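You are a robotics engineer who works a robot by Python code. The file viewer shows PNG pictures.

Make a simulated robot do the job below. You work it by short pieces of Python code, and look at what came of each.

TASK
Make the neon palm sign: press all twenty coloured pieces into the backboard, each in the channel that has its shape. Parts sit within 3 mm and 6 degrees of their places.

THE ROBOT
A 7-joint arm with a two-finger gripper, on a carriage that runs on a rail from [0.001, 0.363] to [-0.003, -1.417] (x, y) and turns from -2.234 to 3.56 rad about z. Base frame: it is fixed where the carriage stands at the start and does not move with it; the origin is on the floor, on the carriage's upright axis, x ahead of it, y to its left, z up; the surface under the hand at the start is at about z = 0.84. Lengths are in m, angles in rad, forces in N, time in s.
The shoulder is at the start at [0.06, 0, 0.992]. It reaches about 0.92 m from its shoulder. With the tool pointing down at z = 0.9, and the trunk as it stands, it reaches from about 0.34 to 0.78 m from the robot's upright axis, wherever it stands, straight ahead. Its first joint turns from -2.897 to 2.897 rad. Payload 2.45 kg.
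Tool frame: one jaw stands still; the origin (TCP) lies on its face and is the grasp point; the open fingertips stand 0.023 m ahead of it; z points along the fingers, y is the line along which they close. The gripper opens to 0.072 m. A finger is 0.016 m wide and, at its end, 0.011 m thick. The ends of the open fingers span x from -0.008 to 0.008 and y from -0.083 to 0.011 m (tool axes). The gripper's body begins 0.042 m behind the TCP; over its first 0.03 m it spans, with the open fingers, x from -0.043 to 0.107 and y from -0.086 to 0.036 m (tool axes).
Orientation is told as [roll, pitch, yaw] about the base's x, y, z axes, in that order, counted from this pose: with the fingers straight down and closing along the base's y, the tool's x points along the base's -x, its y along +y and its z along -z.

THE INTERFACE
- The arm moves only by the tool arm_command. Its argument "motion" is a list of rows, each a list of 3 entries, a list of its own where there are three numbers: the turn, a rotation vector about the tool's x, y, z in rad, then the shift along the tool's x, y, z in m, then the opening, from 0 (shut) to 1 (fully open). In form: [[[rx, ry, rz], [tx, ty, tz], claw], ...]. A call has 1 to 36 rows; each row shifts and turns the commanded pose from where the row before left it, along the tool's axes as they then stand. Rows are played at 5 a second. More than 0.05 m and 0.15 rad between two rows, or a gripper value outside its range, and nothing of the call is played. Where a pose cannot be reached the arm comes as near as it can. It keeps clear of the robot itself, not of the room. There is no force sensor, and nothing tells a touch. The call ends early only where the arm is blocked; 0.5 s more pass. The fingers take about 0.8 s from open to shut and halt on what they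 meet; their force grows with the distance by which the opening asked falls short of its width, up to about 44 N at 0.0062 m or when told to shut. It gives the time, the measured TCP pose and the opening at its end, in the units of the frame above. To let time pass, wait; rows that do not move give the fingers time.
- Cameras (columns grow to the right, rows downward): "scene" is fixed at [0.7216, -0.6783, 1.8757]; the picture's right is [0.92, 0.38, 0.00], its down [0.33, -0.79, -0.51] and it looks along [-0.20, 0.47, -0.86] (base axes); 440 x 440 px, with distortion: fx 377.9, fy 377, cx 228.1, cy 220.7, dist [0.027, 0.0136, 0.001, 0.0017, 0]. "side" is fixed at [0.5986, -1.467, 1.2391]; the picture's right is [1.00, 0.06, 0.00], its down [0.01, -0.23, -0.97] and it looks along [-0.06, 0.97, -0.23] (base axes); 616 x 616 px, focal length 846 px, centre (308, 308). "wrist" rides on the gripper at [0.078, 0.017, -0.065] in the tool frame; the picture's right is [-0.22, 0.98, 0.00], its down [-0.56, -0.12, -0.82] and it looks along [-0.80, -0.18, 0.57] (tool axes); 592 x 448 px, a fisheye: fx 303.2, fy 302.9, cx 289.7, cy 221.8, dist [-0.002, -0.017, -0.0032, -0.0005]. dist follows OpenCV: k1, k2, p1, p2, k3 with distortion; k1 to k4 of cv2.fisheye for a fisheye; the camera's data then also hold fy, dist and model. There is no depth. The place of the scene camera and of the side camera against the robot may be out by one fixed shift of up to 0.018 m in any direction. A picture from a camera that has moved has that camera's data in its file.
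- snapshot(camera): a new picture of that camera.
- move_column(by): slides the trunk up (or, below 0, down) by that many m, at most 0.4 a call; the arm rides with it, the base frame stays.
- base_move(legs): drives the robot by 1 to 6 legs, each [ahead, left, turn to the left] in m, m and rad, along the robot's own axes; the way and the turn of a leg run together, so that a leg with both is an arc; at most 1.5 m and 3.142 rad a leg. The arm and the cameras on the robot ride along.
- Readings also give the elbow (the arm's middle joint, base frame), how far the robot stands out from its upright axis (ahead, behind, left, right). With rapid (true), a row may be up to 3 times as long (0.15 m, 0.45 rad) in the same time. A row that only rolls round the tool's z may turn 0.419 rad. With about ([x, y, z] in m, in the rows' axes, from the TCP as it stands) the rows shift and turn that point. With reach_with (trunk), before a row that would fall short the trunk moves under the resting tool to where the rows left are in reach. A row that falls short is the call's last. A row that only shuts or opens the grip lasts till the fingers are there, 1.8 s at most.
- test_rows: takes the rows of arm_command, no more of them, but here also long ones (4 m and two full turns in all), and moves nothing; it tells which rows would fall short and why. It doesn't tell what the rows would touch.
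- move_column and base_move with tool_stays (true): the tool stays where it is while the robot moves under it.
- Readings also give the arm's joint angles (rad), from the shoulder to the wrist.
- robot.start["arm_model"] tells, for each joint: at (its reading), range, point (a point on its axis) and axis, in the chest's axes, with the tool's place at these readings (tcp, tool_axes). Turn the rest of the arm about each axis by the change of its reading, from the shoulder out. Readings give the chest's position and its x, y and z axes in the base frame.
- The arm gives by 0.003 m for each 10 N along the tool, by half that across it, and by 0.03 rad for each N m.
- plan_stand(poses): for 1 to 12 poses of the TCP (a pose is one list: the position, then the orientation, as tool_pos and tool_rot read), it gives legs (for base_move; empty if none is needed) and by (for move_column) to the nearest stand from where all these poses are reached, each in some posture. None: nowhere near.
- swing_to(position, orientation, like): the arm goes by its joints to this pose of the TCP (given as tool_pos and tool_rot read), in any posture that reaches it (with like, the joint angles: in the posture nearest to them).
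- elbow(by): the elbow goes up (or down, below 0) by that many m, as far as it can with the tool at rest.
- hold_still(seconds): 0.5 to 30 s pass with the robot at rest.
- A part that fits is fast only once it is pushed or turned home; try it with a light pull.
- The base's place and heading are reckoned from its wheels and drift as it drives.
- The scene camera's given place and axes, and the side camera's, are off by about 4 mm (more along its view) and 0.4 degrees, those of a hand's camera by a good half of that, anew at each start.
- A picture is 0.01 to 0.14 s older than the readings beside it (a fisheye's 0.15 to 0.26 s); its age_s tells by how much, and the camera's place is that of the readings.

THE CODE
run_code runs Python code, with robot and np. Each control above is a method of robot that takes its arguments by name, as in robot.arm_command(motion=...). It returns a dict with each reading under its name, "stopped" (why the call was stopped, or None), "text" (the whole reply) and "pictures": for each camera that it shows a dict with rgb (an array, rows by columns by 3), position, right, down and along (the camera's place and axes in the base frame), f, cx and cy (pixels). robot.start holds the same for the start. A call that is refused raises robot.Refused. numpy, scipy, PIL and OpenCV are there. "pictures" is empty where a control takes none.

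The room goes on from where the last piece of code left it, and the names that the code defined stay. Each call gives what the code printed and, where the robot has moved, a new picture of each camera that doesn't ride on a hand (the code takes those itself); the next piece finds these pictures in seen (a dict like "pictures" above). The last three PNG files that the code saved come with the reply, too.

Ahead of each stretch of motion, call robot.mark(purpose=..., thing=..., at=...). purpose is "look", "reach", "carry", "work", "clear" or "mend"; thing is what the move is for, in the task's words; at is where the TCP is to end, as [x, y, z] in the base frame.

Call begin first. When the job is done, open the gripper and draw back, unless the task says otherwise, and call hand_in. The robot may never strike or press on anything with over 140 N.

Request:
begin()

```text
The code runs in /workdir/runs/start0.
t: 0.0
tool_pos: [0.4245, -0.3402, 1.1199]
tool_rot: [-0.001, 0.0, -0.002]
grip_width: 0.0718
joint angles: [0.791, 0.354, 0.058, 1.513, -0.463, 1.515, -1.173]
elbow: [0.1847, -0.1215, 1.3617]
trunk travel left (down, up): [-0.475, 0.115]
robot x, y, heading: [0.0004, -0.001, 0.0]
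stands out: [0.486, 0.228, 0.573, 1.628]
chest position: [-0.0008, 0.0002, 0.9916]
chest axes: [[1.0, 0.0, 0.0], [0.0, 1.0, 0.0], [0.0, 0.0, 1.0]]
at 0 s; pictures: scene, side
```

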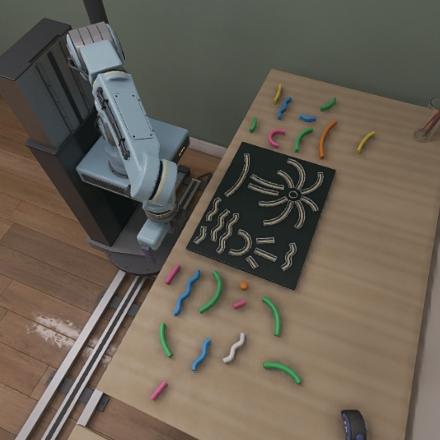

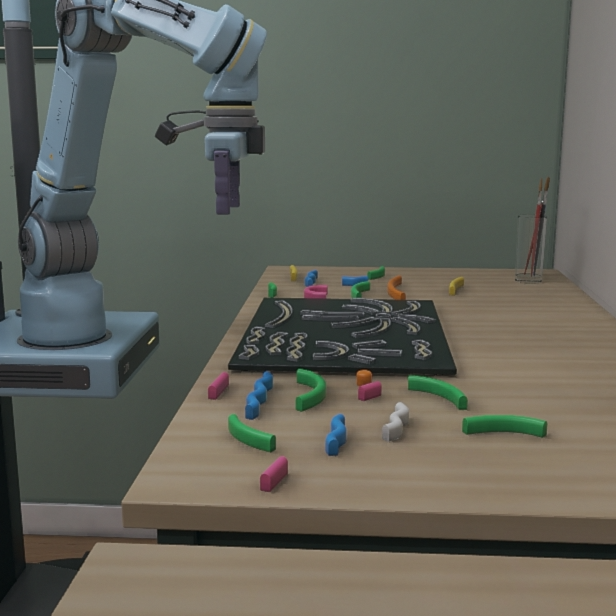

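```python
import numpy as np, cv2, os
from PIL import Image
s=robot.start
for k,v in s.items():
    if k=='pictures':
        for c,p in v.items():
            print(c,{kk:(vv if kk!='rgb' else vv.shape) for kk,vv in p.items()})
    else: print(k,v)
r=robot.snapshot(camera='wrist')
print(r['text'])
for c,p in r['pictures'].items():
    print(c,{kk:(vv if kk!='rgb' else vv.shape) for kk,vv in p.items()})
def up(a,f): return cv2.resize(a,None,fx=f,fy=f,interpolation=cv2.INTER_CUBIC)
Image.fromarray(up(r['pictures']['wrist']['rgb'],2)).save('w.png')
Image.fromarray(up(s['pictures']['scene']['rgb'][50:420,120:420],4)).save('sc.png')
Image.fromarray(up(s['pictures']['side']['rgb'][240:520,160:580],3)).save('sd.png')
print(os.getcwd())
```

```text
stopped None
text t: 0.0
tool_pos: [0.4245, -0.3402, 1.1199]
tool_rot: [-0.001, 0.0, -0.002]
grip_width: 0.0718
joint angles: [0.791, 0.354, 0.058, 1.513, -0.463, 1.515, -1.173]
elbow: [0.1847, -0.1215, 1.3617]
trunk travel left (down, up): [-0.475, 0.115]
robot x, y, heading: [0.0004, -0.001, 0.0]
stands out: [0.486, 0.228, 0.573, 1.628]
chest position: [-0.0008, 0.0002, 0.9916]
chest axes: [[1.0, 0.0, 0.0], [0.0, 1.0, 0.0], [0.0, 0.0, 1.0]]
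t 0.0
tool_pos [0.4245, -0.3402, 1.1199]
tool_rot [-0.001, 0.0, -0.002]
grip_width 0.0718
joint angles [0.791, 0.354, 0.058, 1.513, -0.463, 1.515, -1.173]
elbow [0.1847, -0.1215, 1.3617]
trunk travel left (down, up) [-0.475, 0.115]
robot x, y, heading [0.0004, -0.001, 0.0]
stands out [0.486, 0.228, 0.573, 1.628]
chest position [-0.0008, 0.0002, 0.9916]
chest axes [[1.0, 0.0, 0.0], [0.0, 1.0, 0.0], [0.0, 0.0, 1.0]]
scene {'position': array([ 0.7216, -0.6783,  1.8757]), 'right': array([0.9242, 0.3819, 0.    ]), 'down': array([ 0.3279, -0.7934, -0.5128]), 'along': array([-0.1959,  0.474 , -0.8585]), 'f': 377.9, 'cx': 228.1, 'cy': 220.7, 'fy': 377.0, 'dist': array([0.027 , 0.0136, 0.001 , 0.0017, 0.    ]), 'model': 'radial', 'age_s': 0.084, 'rgb': (440, 440, 3)}
wrist {'position': array([ 0.3479, -0.3218,  1.1834]), 'right': array([2.173e-01, 9.761e-01, 7.000e-04]), 'down': array([ 0.5586, -0.1249,  0.82  ]), 'along': array([ 0.8005, -0.1779, -0.5723]), 'f': 303.2, 'cx': 289.7, 'cy': 221.8, 'fy': 302.9, 'dist': array([-0.002 , -0.017 , -0.0032, -0.0005]), 'model': 'fisheye', 'age_s': 0.258, 'rgb': (448, 592, 3)}
side {'position': array([ 0.5986, -1.467 ,  1.2391]), 'right': array([0.998 , 0.0639, 0.    ]), 'down': array([ 0.0147, -0.2292, -0.9733]), 'along': array([-0.0622,  0.9713, -0.2297]), 'f': 846.2, 'cx': 308.0, 'cy': 308.0, 'age_s': 0.055, 'rgb': (616, 616, 3)}
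arm_model {'at': [0.78994, 0.35343, 0.0569, 1.5139, -0.46234, 1.51529, -1.17251], 'range': [[-2.86234, 2.86234], [-1.46608, 2.05949], [-2.56563, 2.56563], [0.03491, 2.56563], [-2.86234, 2.86234], [-2.86234, 2.86234], [-3.00197, 3.00197]], 'point': [[0.06, 0.0, -0.1684], [0.06, 0.0, 0.0], [0.0897, -0.0299, 0.1142], [0.1857, -0.1237, 0.3676], [0.2673, -0.1979, 0.3739], [0.4244, -0.3386, 0.3096], [0.4244, -0.3386, 0.2396]], 'axis': [[0.0, 0.0, -1.0], [0.7103, 0.7039, 0.0], [0.2436, -0.2458, 0.9382], [0.6716, 0.7406, 0.0197], [0.7124, -0.6383, -0.2916], [0.7982, 0.3358, -0.5001], [0.0001, 0.0, -1.0]], 'slides': [False, False, False, False, False, False, False], 'tcp': [0.4244, -0.3386, 0.128], 'tool_axes': [[-1.0, 0.0001, -0.0001], [0.0001, 1.0, 0.0], [0.0001, 0.0, -1.0]]}
taken
wrist {'position': array([ 0.3479, -0.3218,  1.1834]), 'right': array([2.173e-01, 9.761e-01, 7.000e-04]), 'down': array([ 0.5586, -0.1249,  0.82  ]), 'along': array([ 0.8005, -0.1779, -0.5723]), 'f': 303.2, 'cx': 289.7, 'cy': 221.8, 'fy': 302.9, 'dist': array([-0.002 , -0.017 , -0.0032, -0.0005]), 'model': 'fisheye', 'age_s': 0.258, 'rgb': (448, 592, 3)}
/workdir/runs/start0
at 0 s; pictures: w.png, sc.png, sd.png
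```

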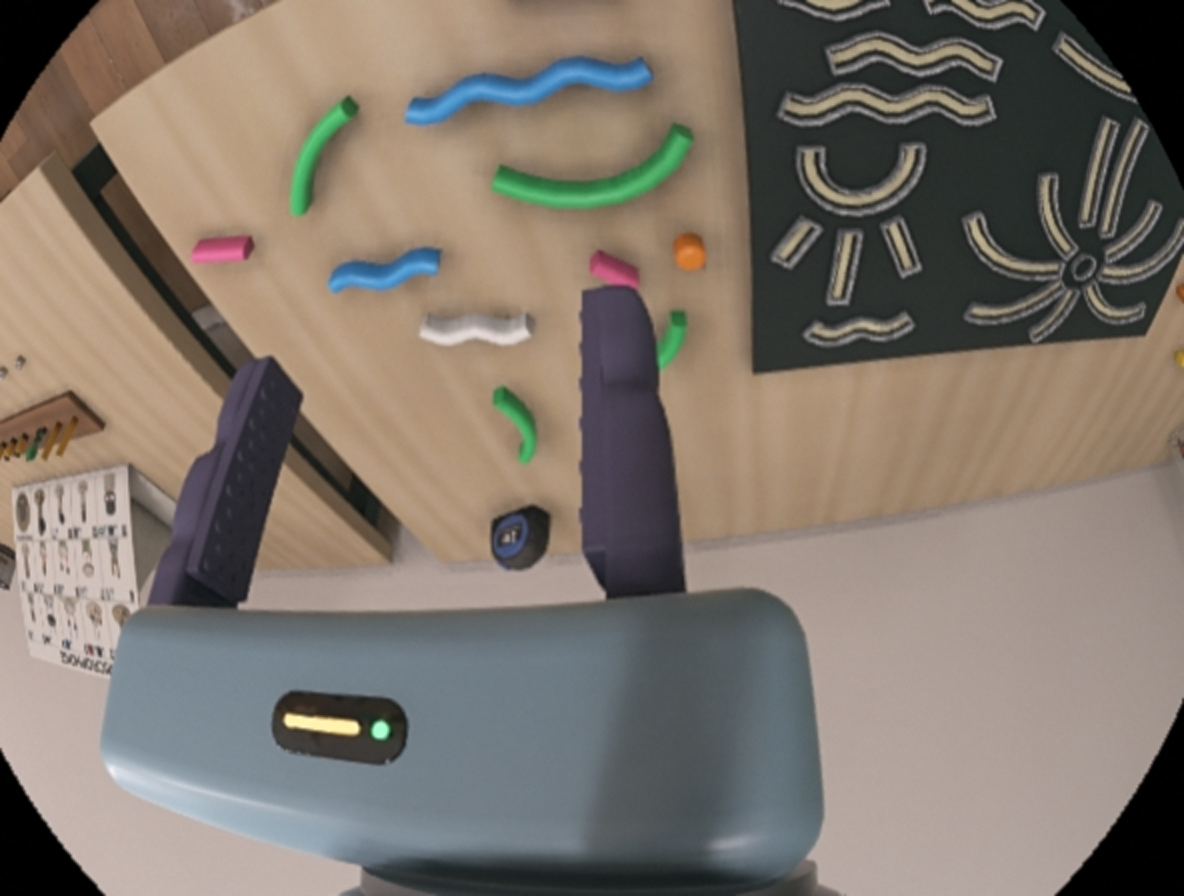

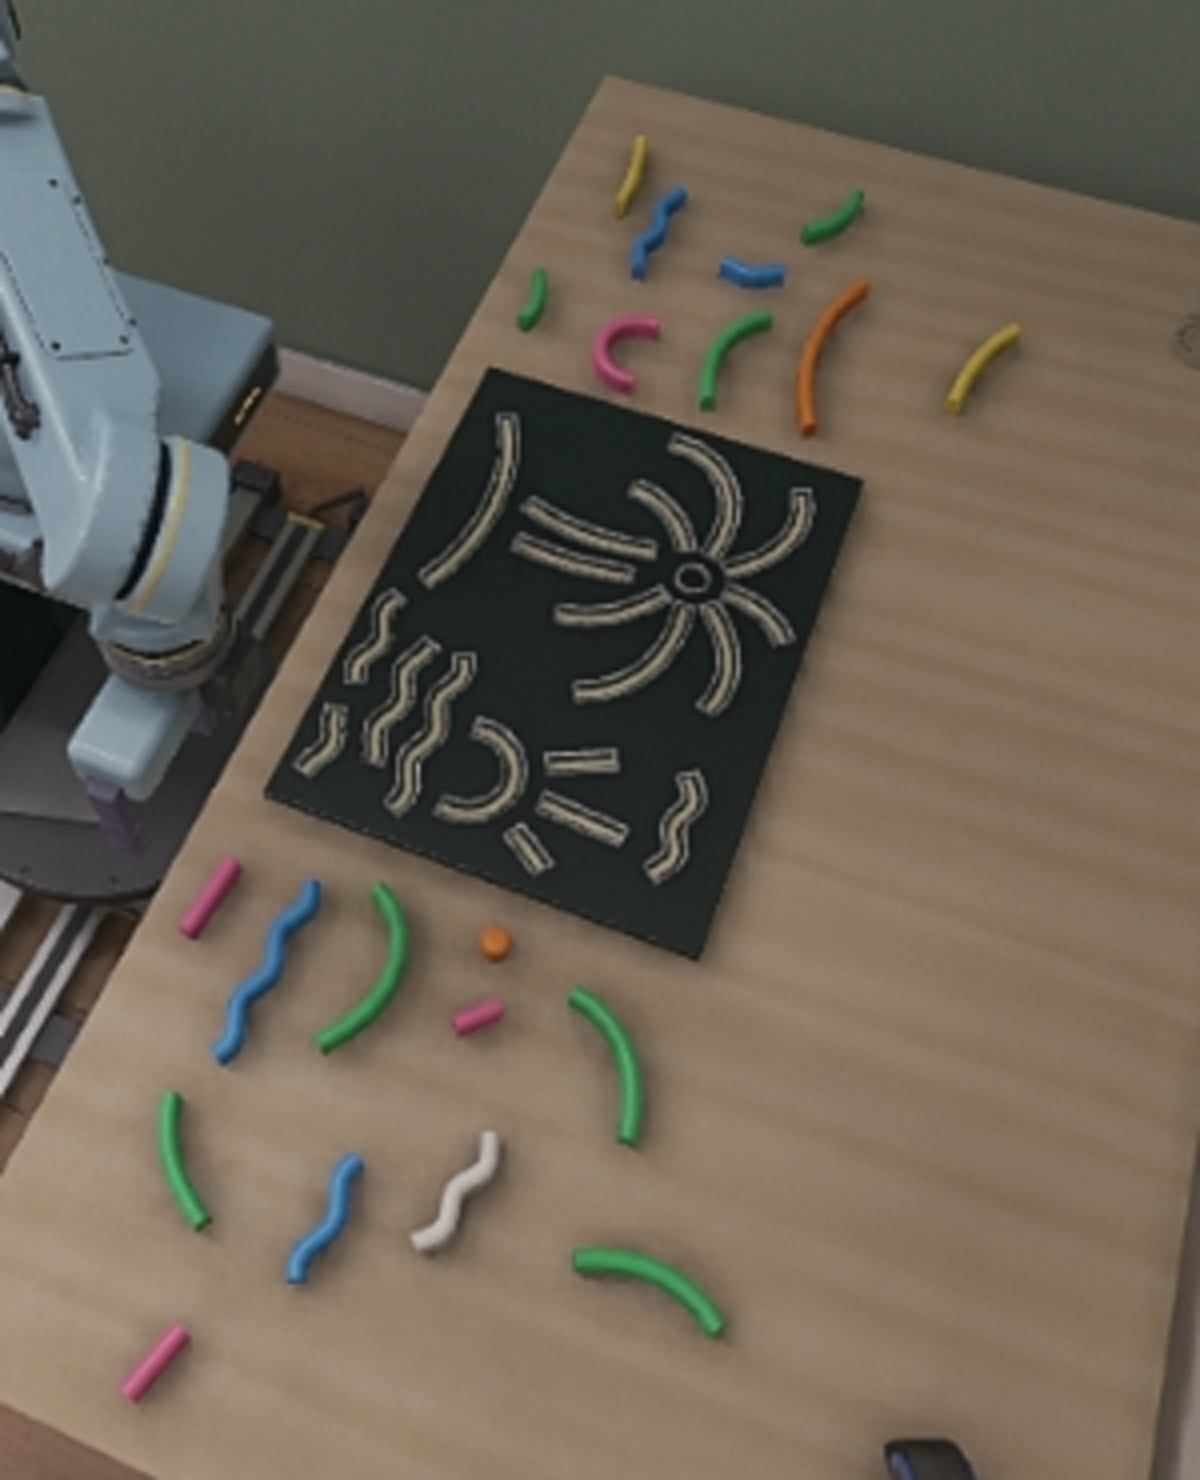

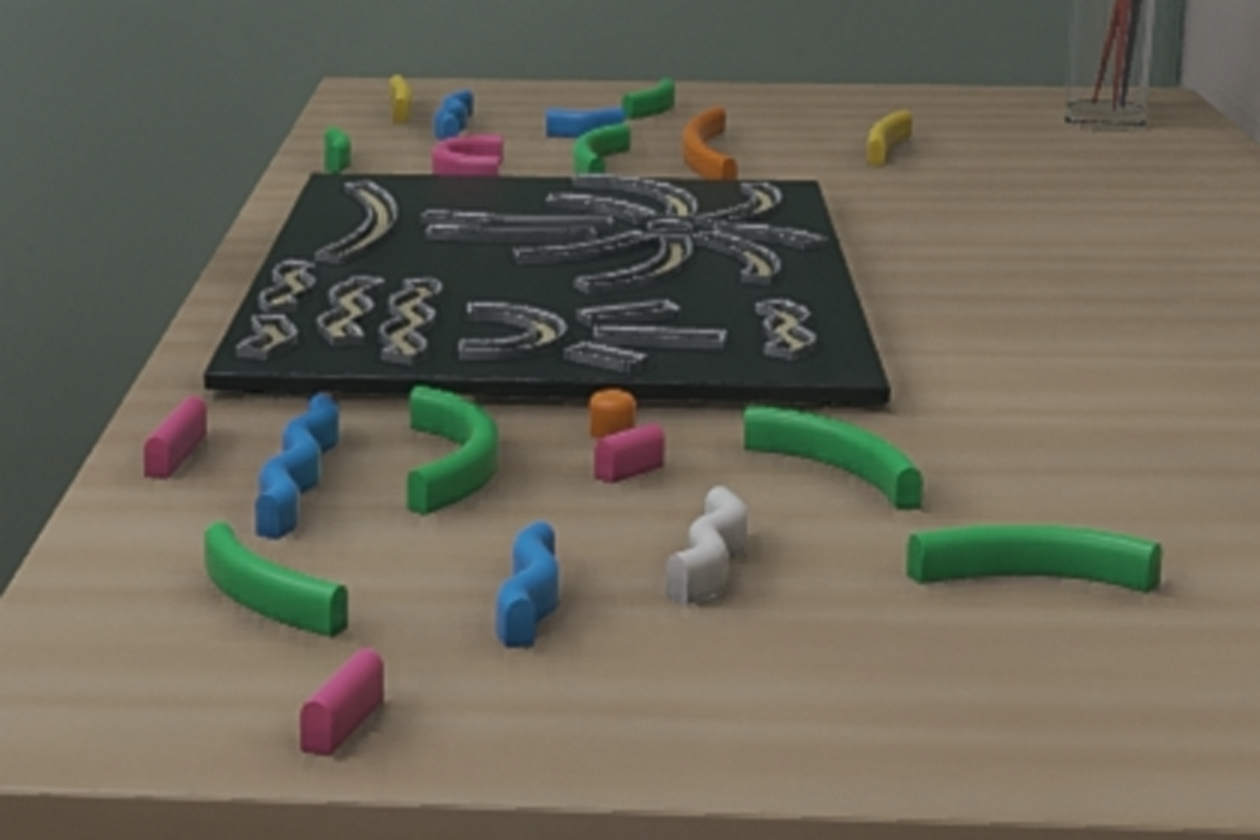

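```python
lib = r'''
import numpy as np, cv2
from PIL import Image
from scipy.spatial.transform import Rotation as Rot
def up(a,f): return cv2.resize(a,None,fx=f,fy=f,interpolation=cv2.INTER_CUBIC)
def camR(p):
    R=np.array([p['right'],p['down'],p['along']],float)
    u,s,vt=np.linalg.svd(R); return u@vt
def proj(p,P):
    P=np.asarray(P,float); sh=P.shape[:-1]
    X=(P.reshape(-1,3)-p['position'])@camR(p).T
    fx=p['f']; fy=p.get('fy',fx)
    m=p.get('model',None)
    if m=='fisheye':
        r=np.hypot(X[:,0],X[:,1])+1e-12; th=np.arctan2(r,X[:,2]); k=p['dist']
        td=th*(1+k[0]*th**2+k[1]*th**4+k[2]*th**6+k[3]*th**8)
        x=X[:,0]/r*td; y=X[:,1]/r*td
        bad=th>1.45
        x[bad]=1e3; y[bad]=1e3
    else:
        x=X[:,0]/X[:,2]; y=X[:,1]/X[:,2]
        if m=='radial':
            k1,k2,p1,p2,k3=p['dist']; r2=x*x+y*y; g=1+k1*r2+k2*r2**2+k3*r2**3
            x,y=x*g+2*p1*x*y+p2*(r2+2*x*x), y*g+p1*(r2+2*y*y)+2*p2*x*y
    return np.stack([fx*x+p['cx'],fy*y+p['cy']],-1).reshape(sh+(2,))
def ray(p,uv):
    uv=np.asarray(uv,float); sh=uv.shape[:-1]; uv=uv.reshape(-1,2)
    fx=p['f']; fy=p.get('fy',fx); m=p.get('model',None)
    x=(uv[:,0]-p['cx'])/fx; y=(uv[:,1]-p['cy'])/fy
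    if m=='fisheye':
        td=np.hypot(x,y)+1e-12; th=td.copy(); k=p['dist']
        for i in range(20): th=td/(1+k[0]*th**2+k[1]*th**4+k[2]*th**6+k[3]*th**8)
        d=np.stack([x/td*np.sin(th),y/td*np.sin(th),np.cos(th)],-1)
    else:
        if m=='radial':
            k1,k2,p1,p2,k3=p['dist']; x0,y0=x.copy(),y.copy()
            for i in range(20):
                r2=x*x+y*y; g=1+k1*r2+k2*r2**2+k3*r2**3
                x,y=(x0-2*p1*x*y-p2*(r2+2*x*x))/g,(y0-p1*(r2+2*y*y)-2*p2*x*y)/g
        d=np.stack([x,y,np.ones_like(x)],-1); d/=np.linalg.norm(d,axis=1,keepdims=True)
    return (d@camR(p)).reshape(sh+(3,))
def onz(p,uv,z):
    d=ray(p,uv); t=(z-p['position'][2])/d[...,2]
    return p['position']+d*t[...,None]
def ortho(p,z,x0,x1,y0,y1,res=0.0005,img=None,interp=cv2.INTER_CUBIC):
    # picture: right = +x, up = +y
    xs=np.arange(x0,x1,res); ys=np.arange(y1,y0,-res)
    X,Y=np.meshgrid(xs,ys); P=np.stack([X,Y,np.full_like(X,z)],-1)
    uv=proj(p,P).astype(np.float32)
    return cv2.remap(p['rgb'] if img is None else img,uv[...,0],uv[...,1],interp)
def grid(im,x0,x1,y0,y1,res,step=0.05):
    im=im.copy()
    for x in np.arange(np.ceil(x0/step)*step,x1,step):
        c=int(round((x-x0)/res)); cv2.line(im,(c,0),(c,12),(255,255,0),1); cv2.putText(im,'%.2f'%x,(c+2,24),0,0.4,(255,255,0),1)
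        for y in np.arange(np.ceil(y0/step)*step,y1,step):
            r=int(round((y1-y)/res)); cv2.drawMarker(im,(c,r),(255,255,0),cv2.MARKER_CROSS,6,1)
    for y in np.arange(np.ceil(y0/step)*step,y1,step):
        r=int(round((y1-y)/res)); cv2.putText(im,'%.2f'%y,(2,r-2),0,0.4,(255,255,0),1)
    return im
def save(im,n): Image.fromarray(np.ascontiguousarray(im)).save(n)
def tri(obs):
    A=np.zeros((3,3)); b=np.zeros(3)
    for p,uv in obs:
        d=ray(p,np.array(uv,float)); M=np.eye(3)-np.outer(d,d); A+=M; b+=M@p['position']
    X=np.linalg.solve(A,b)
    return X,[np.round(proj(p,X)-np.array(uv),2) for p,uv in obs]
'''
open('lib.py','w').write(lib); exec(lib)
P0=s['pictures']; W0=r['pictures']['wrist']
b=(0.33,0.95,-0.72,0.42)
save(grid(ortho(P0['scene'],0.85,*b,res=0.0008),*b,0.0008),'o1.png')
b2=(0.33,0.95,-0.72,0.2)
save(grid(ortho(W0,0.85,*b2,res=0.0007),*b2,0.0007),'o2.png')
# a few triangulations
sc=lambda u,v:((u+0.5)/4-0.5+120,(v+0.5)/4-0.5+50)
sd=lambda u,v:((u+0.5)/3-0.5+160,(v+0.5)/3-0.5+240)
ww=lambda u,v:((u+0.5)/2-0.5,(v+0.5)/2-0.5)
print(tri([(P0['scene'],sc(698,958)),(P0['side'],sd(889,388)),(W0,ww(754,372))]))
print(tri([(P0['scene'],sc(863,482)),(P0['side'],sd(818,181)),(W0,ww(1146,334))]))
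print(tri([(P0['scene'],sc(265,795)),(P0['side'],sd(206,375))]))
print(tri([(P0['scene'],sc(490,367)),(P0['side'],sd(312,174))]))
print(tri([(P0['scene'],sc(495,940)),(P0['side'],sd(612,398)),(W0,ww(689,256))]))
```

```text
(array([ 0.74237568, -0.25605274,  0.85843461]), [array([-2.04, -0.01]), array([0.96, 3.1 ]), array([2.46, 3.58])])
(array([0.74510017, 0.20275717, 0.85915529]), [array([-1.57,  0.59]), array([1.56, 2.63]), array([2.4 , 2.82])])
(array([ 0.40547033, -0.25614936,  0.8620976 ]), [array([-1.48, -0.61]), array([3.08, 0.79])])
(array([0.40550095, 0.20630476, 0.86259131]), [array([-1.19, -0.53]), array([2.22, 0.55])])
(array([ 0.60555393, -0.30089492,  0.86549418]), [array([-2.2 , -0.14]), array([0.92, 2.67]), array([2.99, 3.98])])
at 0 s; pictures: o1.png, o2.png
```

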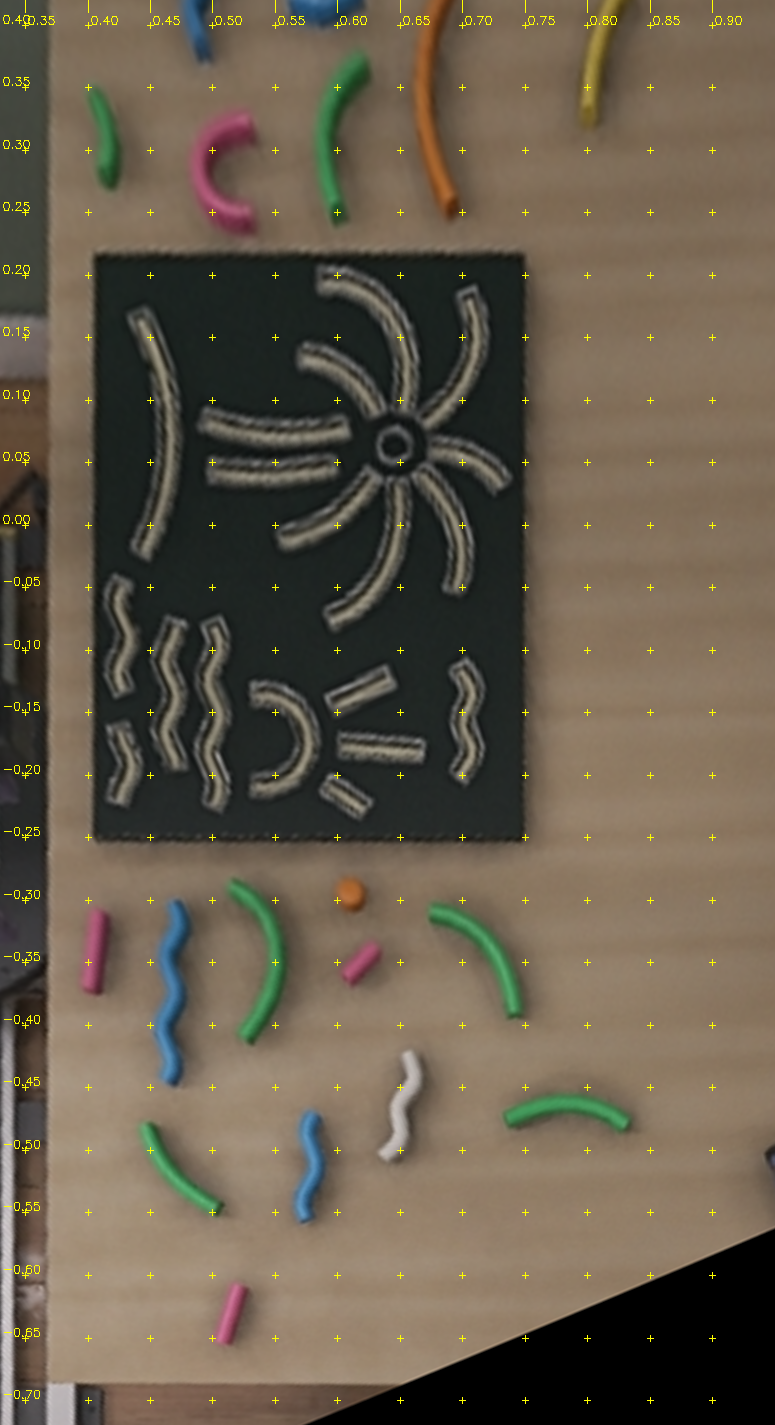

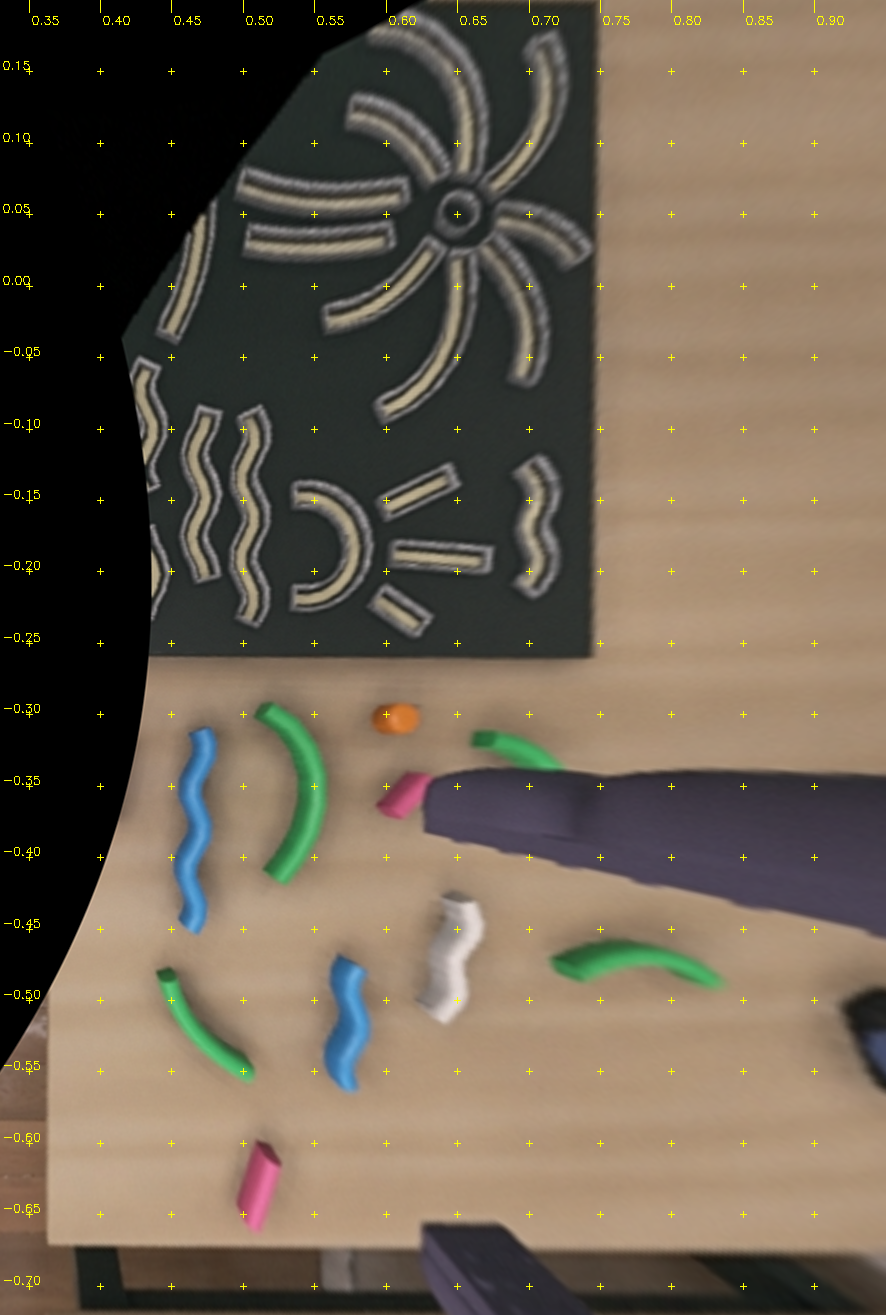

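```python
S=P0['side']['rgb']
save(up(S[400:500,220:360],9),'a.png')
save(up(S[315:395,220:400],8),'b.png')
save(up(W0['rgb'][0:190,360:592],6),'c.png')
```

```text
at 0 s; pictures: a.png, b.png, c.png
```

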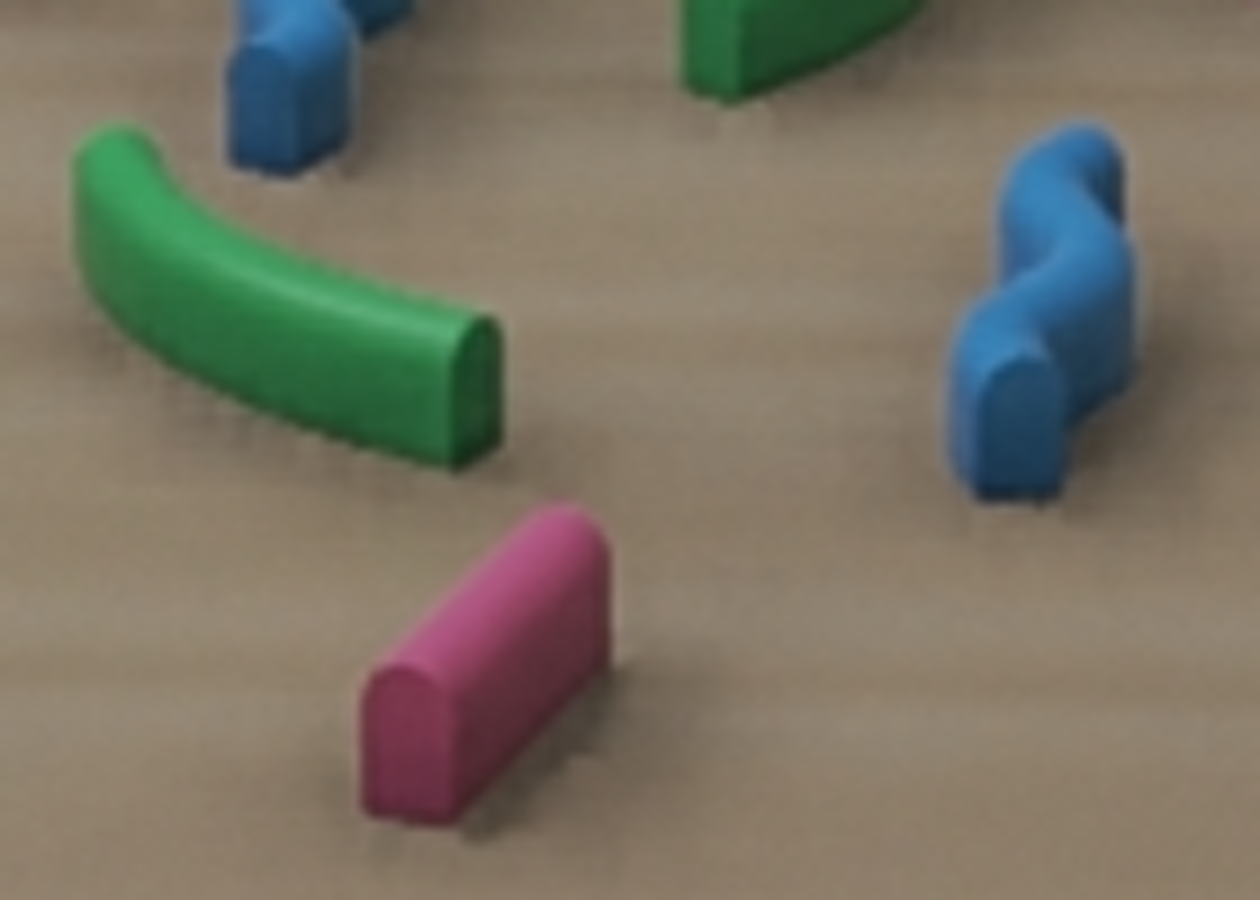

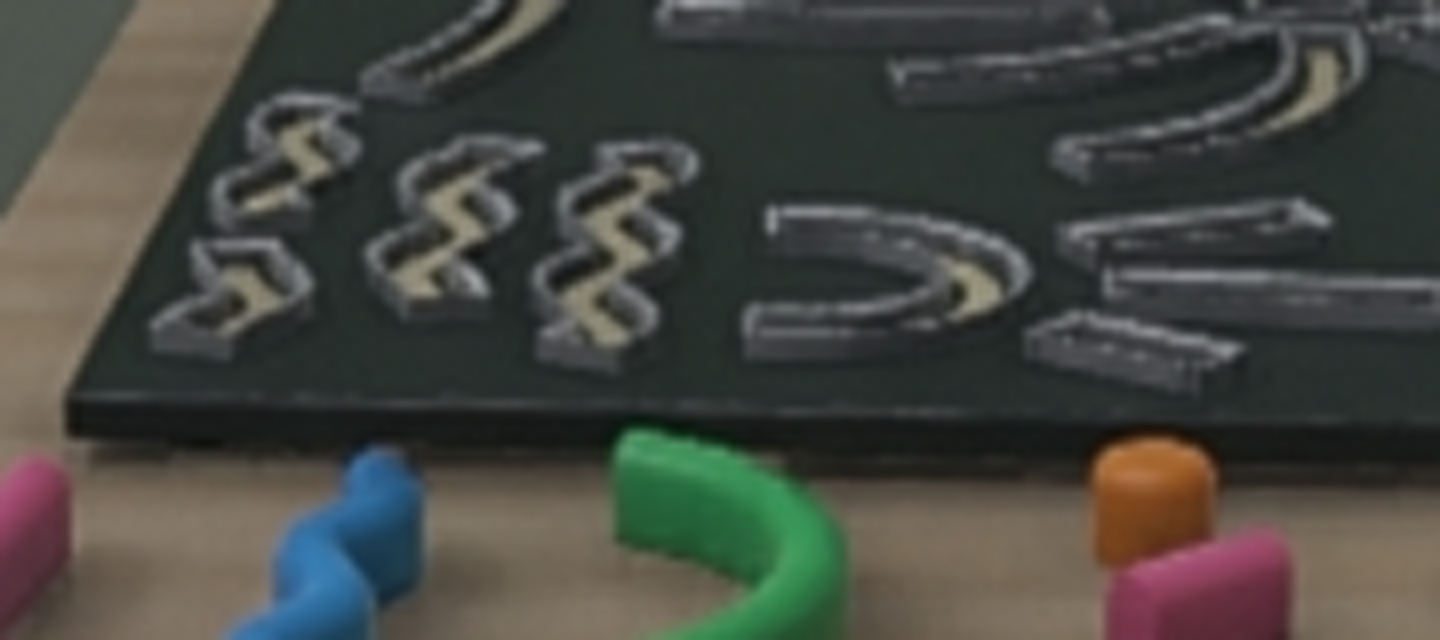

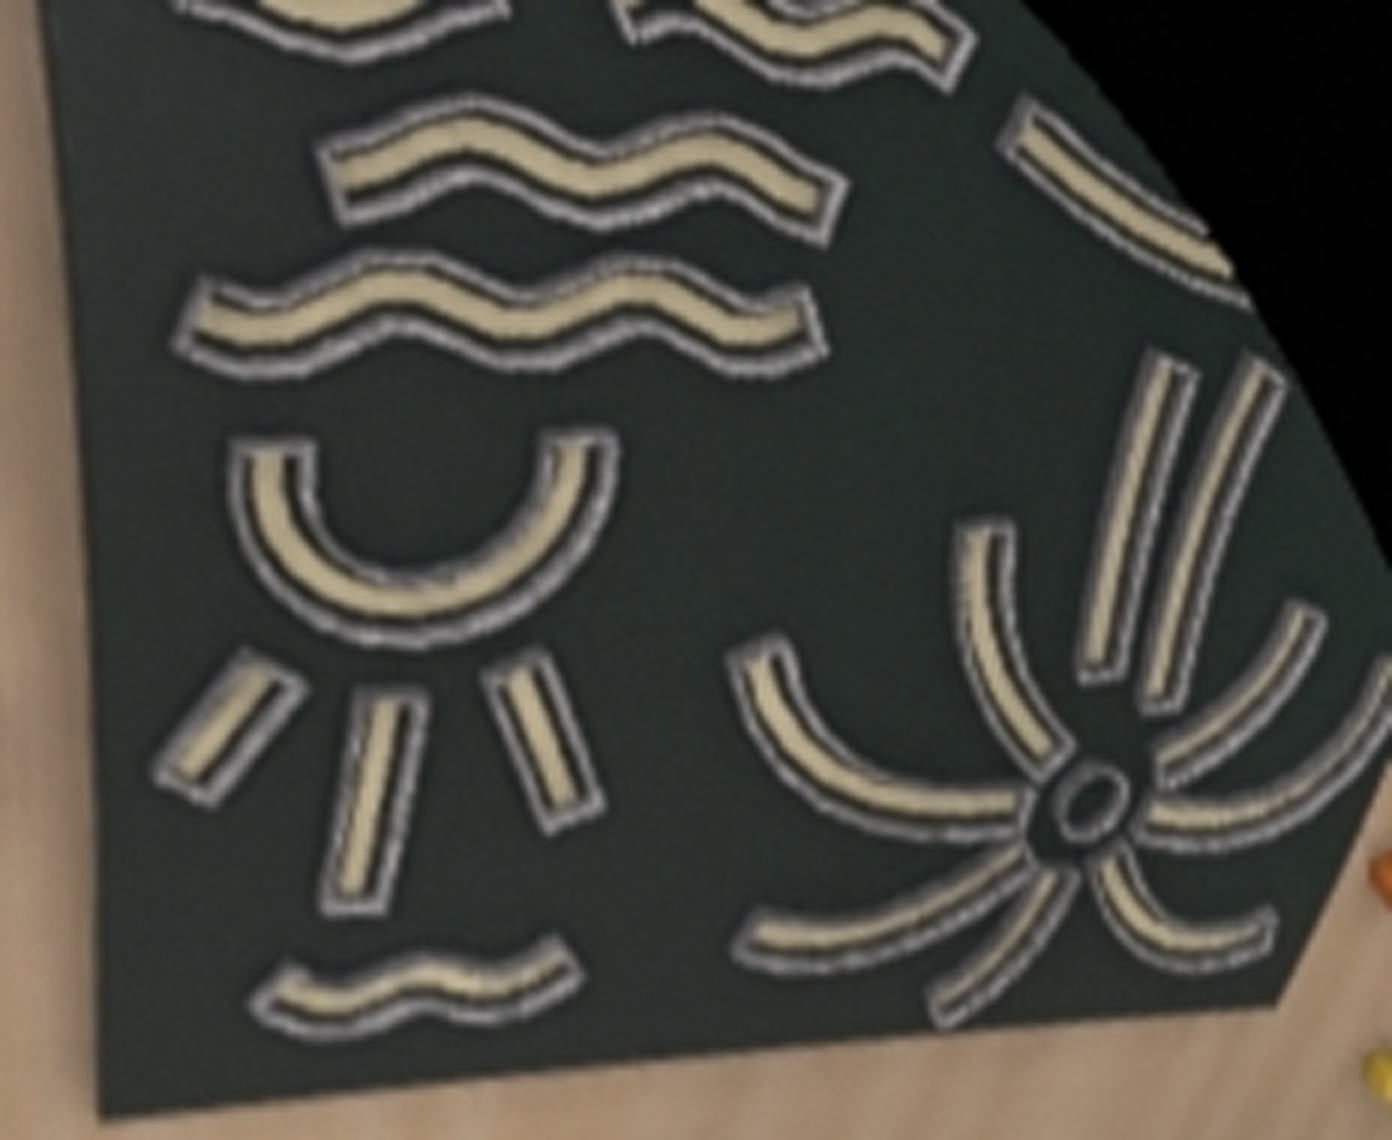

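```python
lib2 = r'''
from scipy.spatial import cKDTree
from scipy.optimize import least_squares
from scipy import ndimage as ndi
G=dict(w=0.011,H=0.020,zt=0.84,rd=0.0105,rf=0.005)
def curve(kind,sh,n=161):
    # local centre line, tangent angle, arc length
    if kind=='arc':
        L,k=sh[0],sh[1]; k1=sh[2] if len(sh)>2 else 0.; k2=sh[3] if len(sh)>3 else 0.
        s=np.linspace(-L/2,L/2,n); u=s/(L/2)
        th=k*s+k1*(L/2)*(u**2/2-1/6)+k2*(L/2)*(u**3-u)/2
        tm=(th[1:]+th[:-1])/2; ds=s[1]-s[0]
        c=np.concatenate([[[0,0]],np.cumsum(np.stack([np.cos(tm),np.sin(tm)],1)*ds,0)]); c-=c[n//2]
        return c,th,s
    if kind=='wave':
        L,A,lam,ph=sh
        x=np.linspace(-L/2,L/2,n); y=A*np.sin(2*np.pi*x/lam+ph); th=np.arctan(A*2*np.pi/lam*np.cos(2*np.pi*x/lam+ph))
        c=np.stack([x,y],1); s=np.concatenate([[0],np.cumsum(np.linalg.norm(np.diff(c,axis=0),axis=1))]); s-=s[-1]/2
        return c,th,s
def T2(x,y,a,z=0.):
    T=np.eye(4); T[:2,:2]=[[np.cos(a),-np.sin(a)],[np.sin(a),np.cos(a)]]; T[:3,3]=[x,y,z]; return T
def app(T,P): return np.asarray(P)@T[:3,:3].T+T[:3,3]
def sn(cv,Q):
    c,th,s=cv; sh=Q.shape[:-1]; Q=Q.reshape(-1,2)
    i=cKDTree(c).query(Q)[1]; d=Q-c[i]; ct,st=np.cos(th[i]),np.sin(th[i])
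    a=d[:,0]*ct+d[:,1]*st; n=-d[:,0]*st+d[:,1]*ct
    return (s[i]+a).reshape(sh),n.reshape(sh)
def sdf(kind,sh,P,g=G,cv=None):
    z=P[...,2]; H=g['H']
    if kind=='dot':
        r=np.hypot(P[...,0],P[...,1]); rf=g['rf']; a=r-(sh[0]-rf); b=z-(H-rf)
        d=np.minimum(np.maximum(a,b),0)+np.hypot(np.maximum(a,0),np.maximum(b,0))-rf
        e=-z
        return np.minimum(np.maximum(d,e),0)+np.hypot(np.maximum(d,0),np.maximum(e,0))
    if cv is None: cv=curve(kind,sh)
    s,n=sn(cv,P[...,:2]); r=g['w']/2
    d=np.hypot(n,np.maximum(z-(H-r),0))-r; e=np.abs(s)-cv[2][-1]; f=-z
    return np.minimum(np.maximum(np.maximum(d,e),f),0)+np.sqrt(np.maximum(d,0)**2+np.maximum(e,0)**2+np.maximum(f,0)**2)
def raymin(kind,sh,T,o,D,g=G,full=False):
    # least signed distance along rays (origin o, directions D) to the piece at pose T
    R=T[:3,:3]; ol=(o-T[:3,3])@R; Dl=D@R; cv=None if kind=='dot' else curve(kind,sh)
    dz=np.minimum(Dl[:,2],-0.02)
    t0=(g['H']+0.002-ol[2])/dz; t1=(-0.002-ol[2])/dz
    ar=np.arange(len(D))
    for it,m in enumerate((19,7,7,7)):
        t=t0[:,None]+(t1-t0)[:,None]*np.linspace(0,1,m)
        d=sdf(kind,sh,ol+Dl[:,None]*t[...,None],g,cv); j=d.argmin(1); st=(t1-t0)/(m-1); tb=t[ar,j]; t0=tb-st; t1=tb+st
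    if full: return d[ar,j],tb,ol+Dl*tb[:,None]
    return d[ar,j],tb
def surf(kind,sh,g=G,n=61):
    H=g['H']
    if kind=='dot':
        a=np.linspace(0,2*np.pi,n); rf=g['rf']; r=sh[0]
        pr=[(r,0)]+[(r-rf+rf*np.cos(t),H-rf+rf*np.sin(t)) for t in np.linspace(0,np.pi/2,5)]+[(0,H),(0,0)]
        return np.array([[[q*np.cos(t),q*np.sin(t),z] for q,z in pr] for t in a])
    c,th,s=curve(kind,sh,n); r=g['w']/2
    pr=np.array([(r,0)]+[(r*np.cos(t),H-r+r*np.sin(t)) for t in np.linspace(0,np.pi,13)]+[(-r,0)])
    N=np.stack([-np.sin(th),np.cos(th)],1)
    xy=c[:,None]+N[:,None]*pr[None,:,0,None]
    return np.concatenate([xy,np.broadcast_to(pr[None,:,1,None],xy.shape[:2]+(1,))],-1)
def sil(p,kind,sh,T,g=G,ss=4):
    uv=proj(p,app(T,surf(kind,sh,g))); h,w=p['rgb'].shape[:2]
    m=np.zeros((h*ss,w*ss),np.uint8)
    for i in range(len(uv)-1):
        q=np.concatenate([uv[i],uv[i+1]])
        if np.abs(q).max()>2000: continue
        q=np.round(((q+0.5)*ss-0.5)*16).astype(np.int32)
        cv2.fillConvexPoly(m,cv2.convexHull(q),255,8,4)
    return m
def outline(p,kind,sh,T,g=G,ss=4,step=1.5):
    m=sil(p,kind,sh,T,g,ss); cs,_=cv2.findContours(m,cv2.RETR_LIST,cv2.CHAIN_APPROX_NONE)
    U=[];N=[]
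    for c in cs:
        if len(c)<30: continue
        c=c[:,0].astype(float); c=ndi.gaussian_filter1d(c,2.0,axis=0,mode='wrap')
        t=np.roll(c,-3,0)-np.roll(c,3,0); t/=np.linalg.norm(t,axis=1,keepdims=True)+1e-9
        n=np.stack([-t[:,1],t[:,0]],1)
        q=np.clip(np.round(c+3*n).astype(int),0,[m.shape[1]-1,m.shape[0]-1])
        if m[q[:,1],q[:,0]].mean()>127: n=-n
        k=int(step*ss); U.append((c[::k]+0.5)/ss-0.5); N.append(n[::k])
    if not U: return np.zeros((0,2)),np.zeros((0,2))
    return np.concatenate(U),np.concatenate(N)
def samp(img,U):
    U=U.astype(np.float32); sh=U.shape[:-1]
    o=[ndi.map_coordinates(img[...,c],[U[...,1].ravel(),U[...,0].ravel()],order=1,mode='nearest') for c in range(img.shape[2])]
    return np.stack(o,-1).reshape(sh+(img.shape[2],))
def colmask(rgb,col):
    hsv=cv2.cvtColor(cv2.GaussianBlur(rgb,(0,0),0.6),cv2.COLOR_RGB2HSV).astype(float); h,s,v=hsv[...,0]*2,hsv[...,1]/255,hsv[...,2]
    if col=='green': return (h>95)&(h<165)&(s>0.33)&(v>35)
    if col=='blue': return (h>190)&(h<225)&(s>0.42)&(v>45)
    if col=='pink': return ((h>315)&(h<353))&(s>0.38)&(v>55)
    if col=='orange': return (h>12)&(h<36)&(s>0.6)&(v>60)
    if col=='yellow': return (h>39)&(h<65)&(s>0.52)&(v>60)
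    if col=='white': return (s<0.2)&(v>95)
'''
open('lib2.py','w').write(lib2); exec(lib2)
im=[]
for p in (P0['scene'],P0['side'],W0):
    o=p['rgb'].copy()//3
    for col,c in dict(green=(0,255,0),blue=(0,0,255),pink=(255,0,255),orange=(255,128,0),yellow=(255,255,0),white=(255,255,255)).items():
        o[colmask(p['rgb'],col)]=c
    im.append(cv2.copyMakeBorder(o,0,616-o.shape[0],0,0,0))
save(np.hstack(im),'a.png')
b=(0.33,0.95,0.18,0.68)
save(grid(ortho(P0['scene'],0.85,*b,res=0.0006),*b,0.0006),'o1.png')
```

```text
at 0 s; pictures: a.png, o1.png
```

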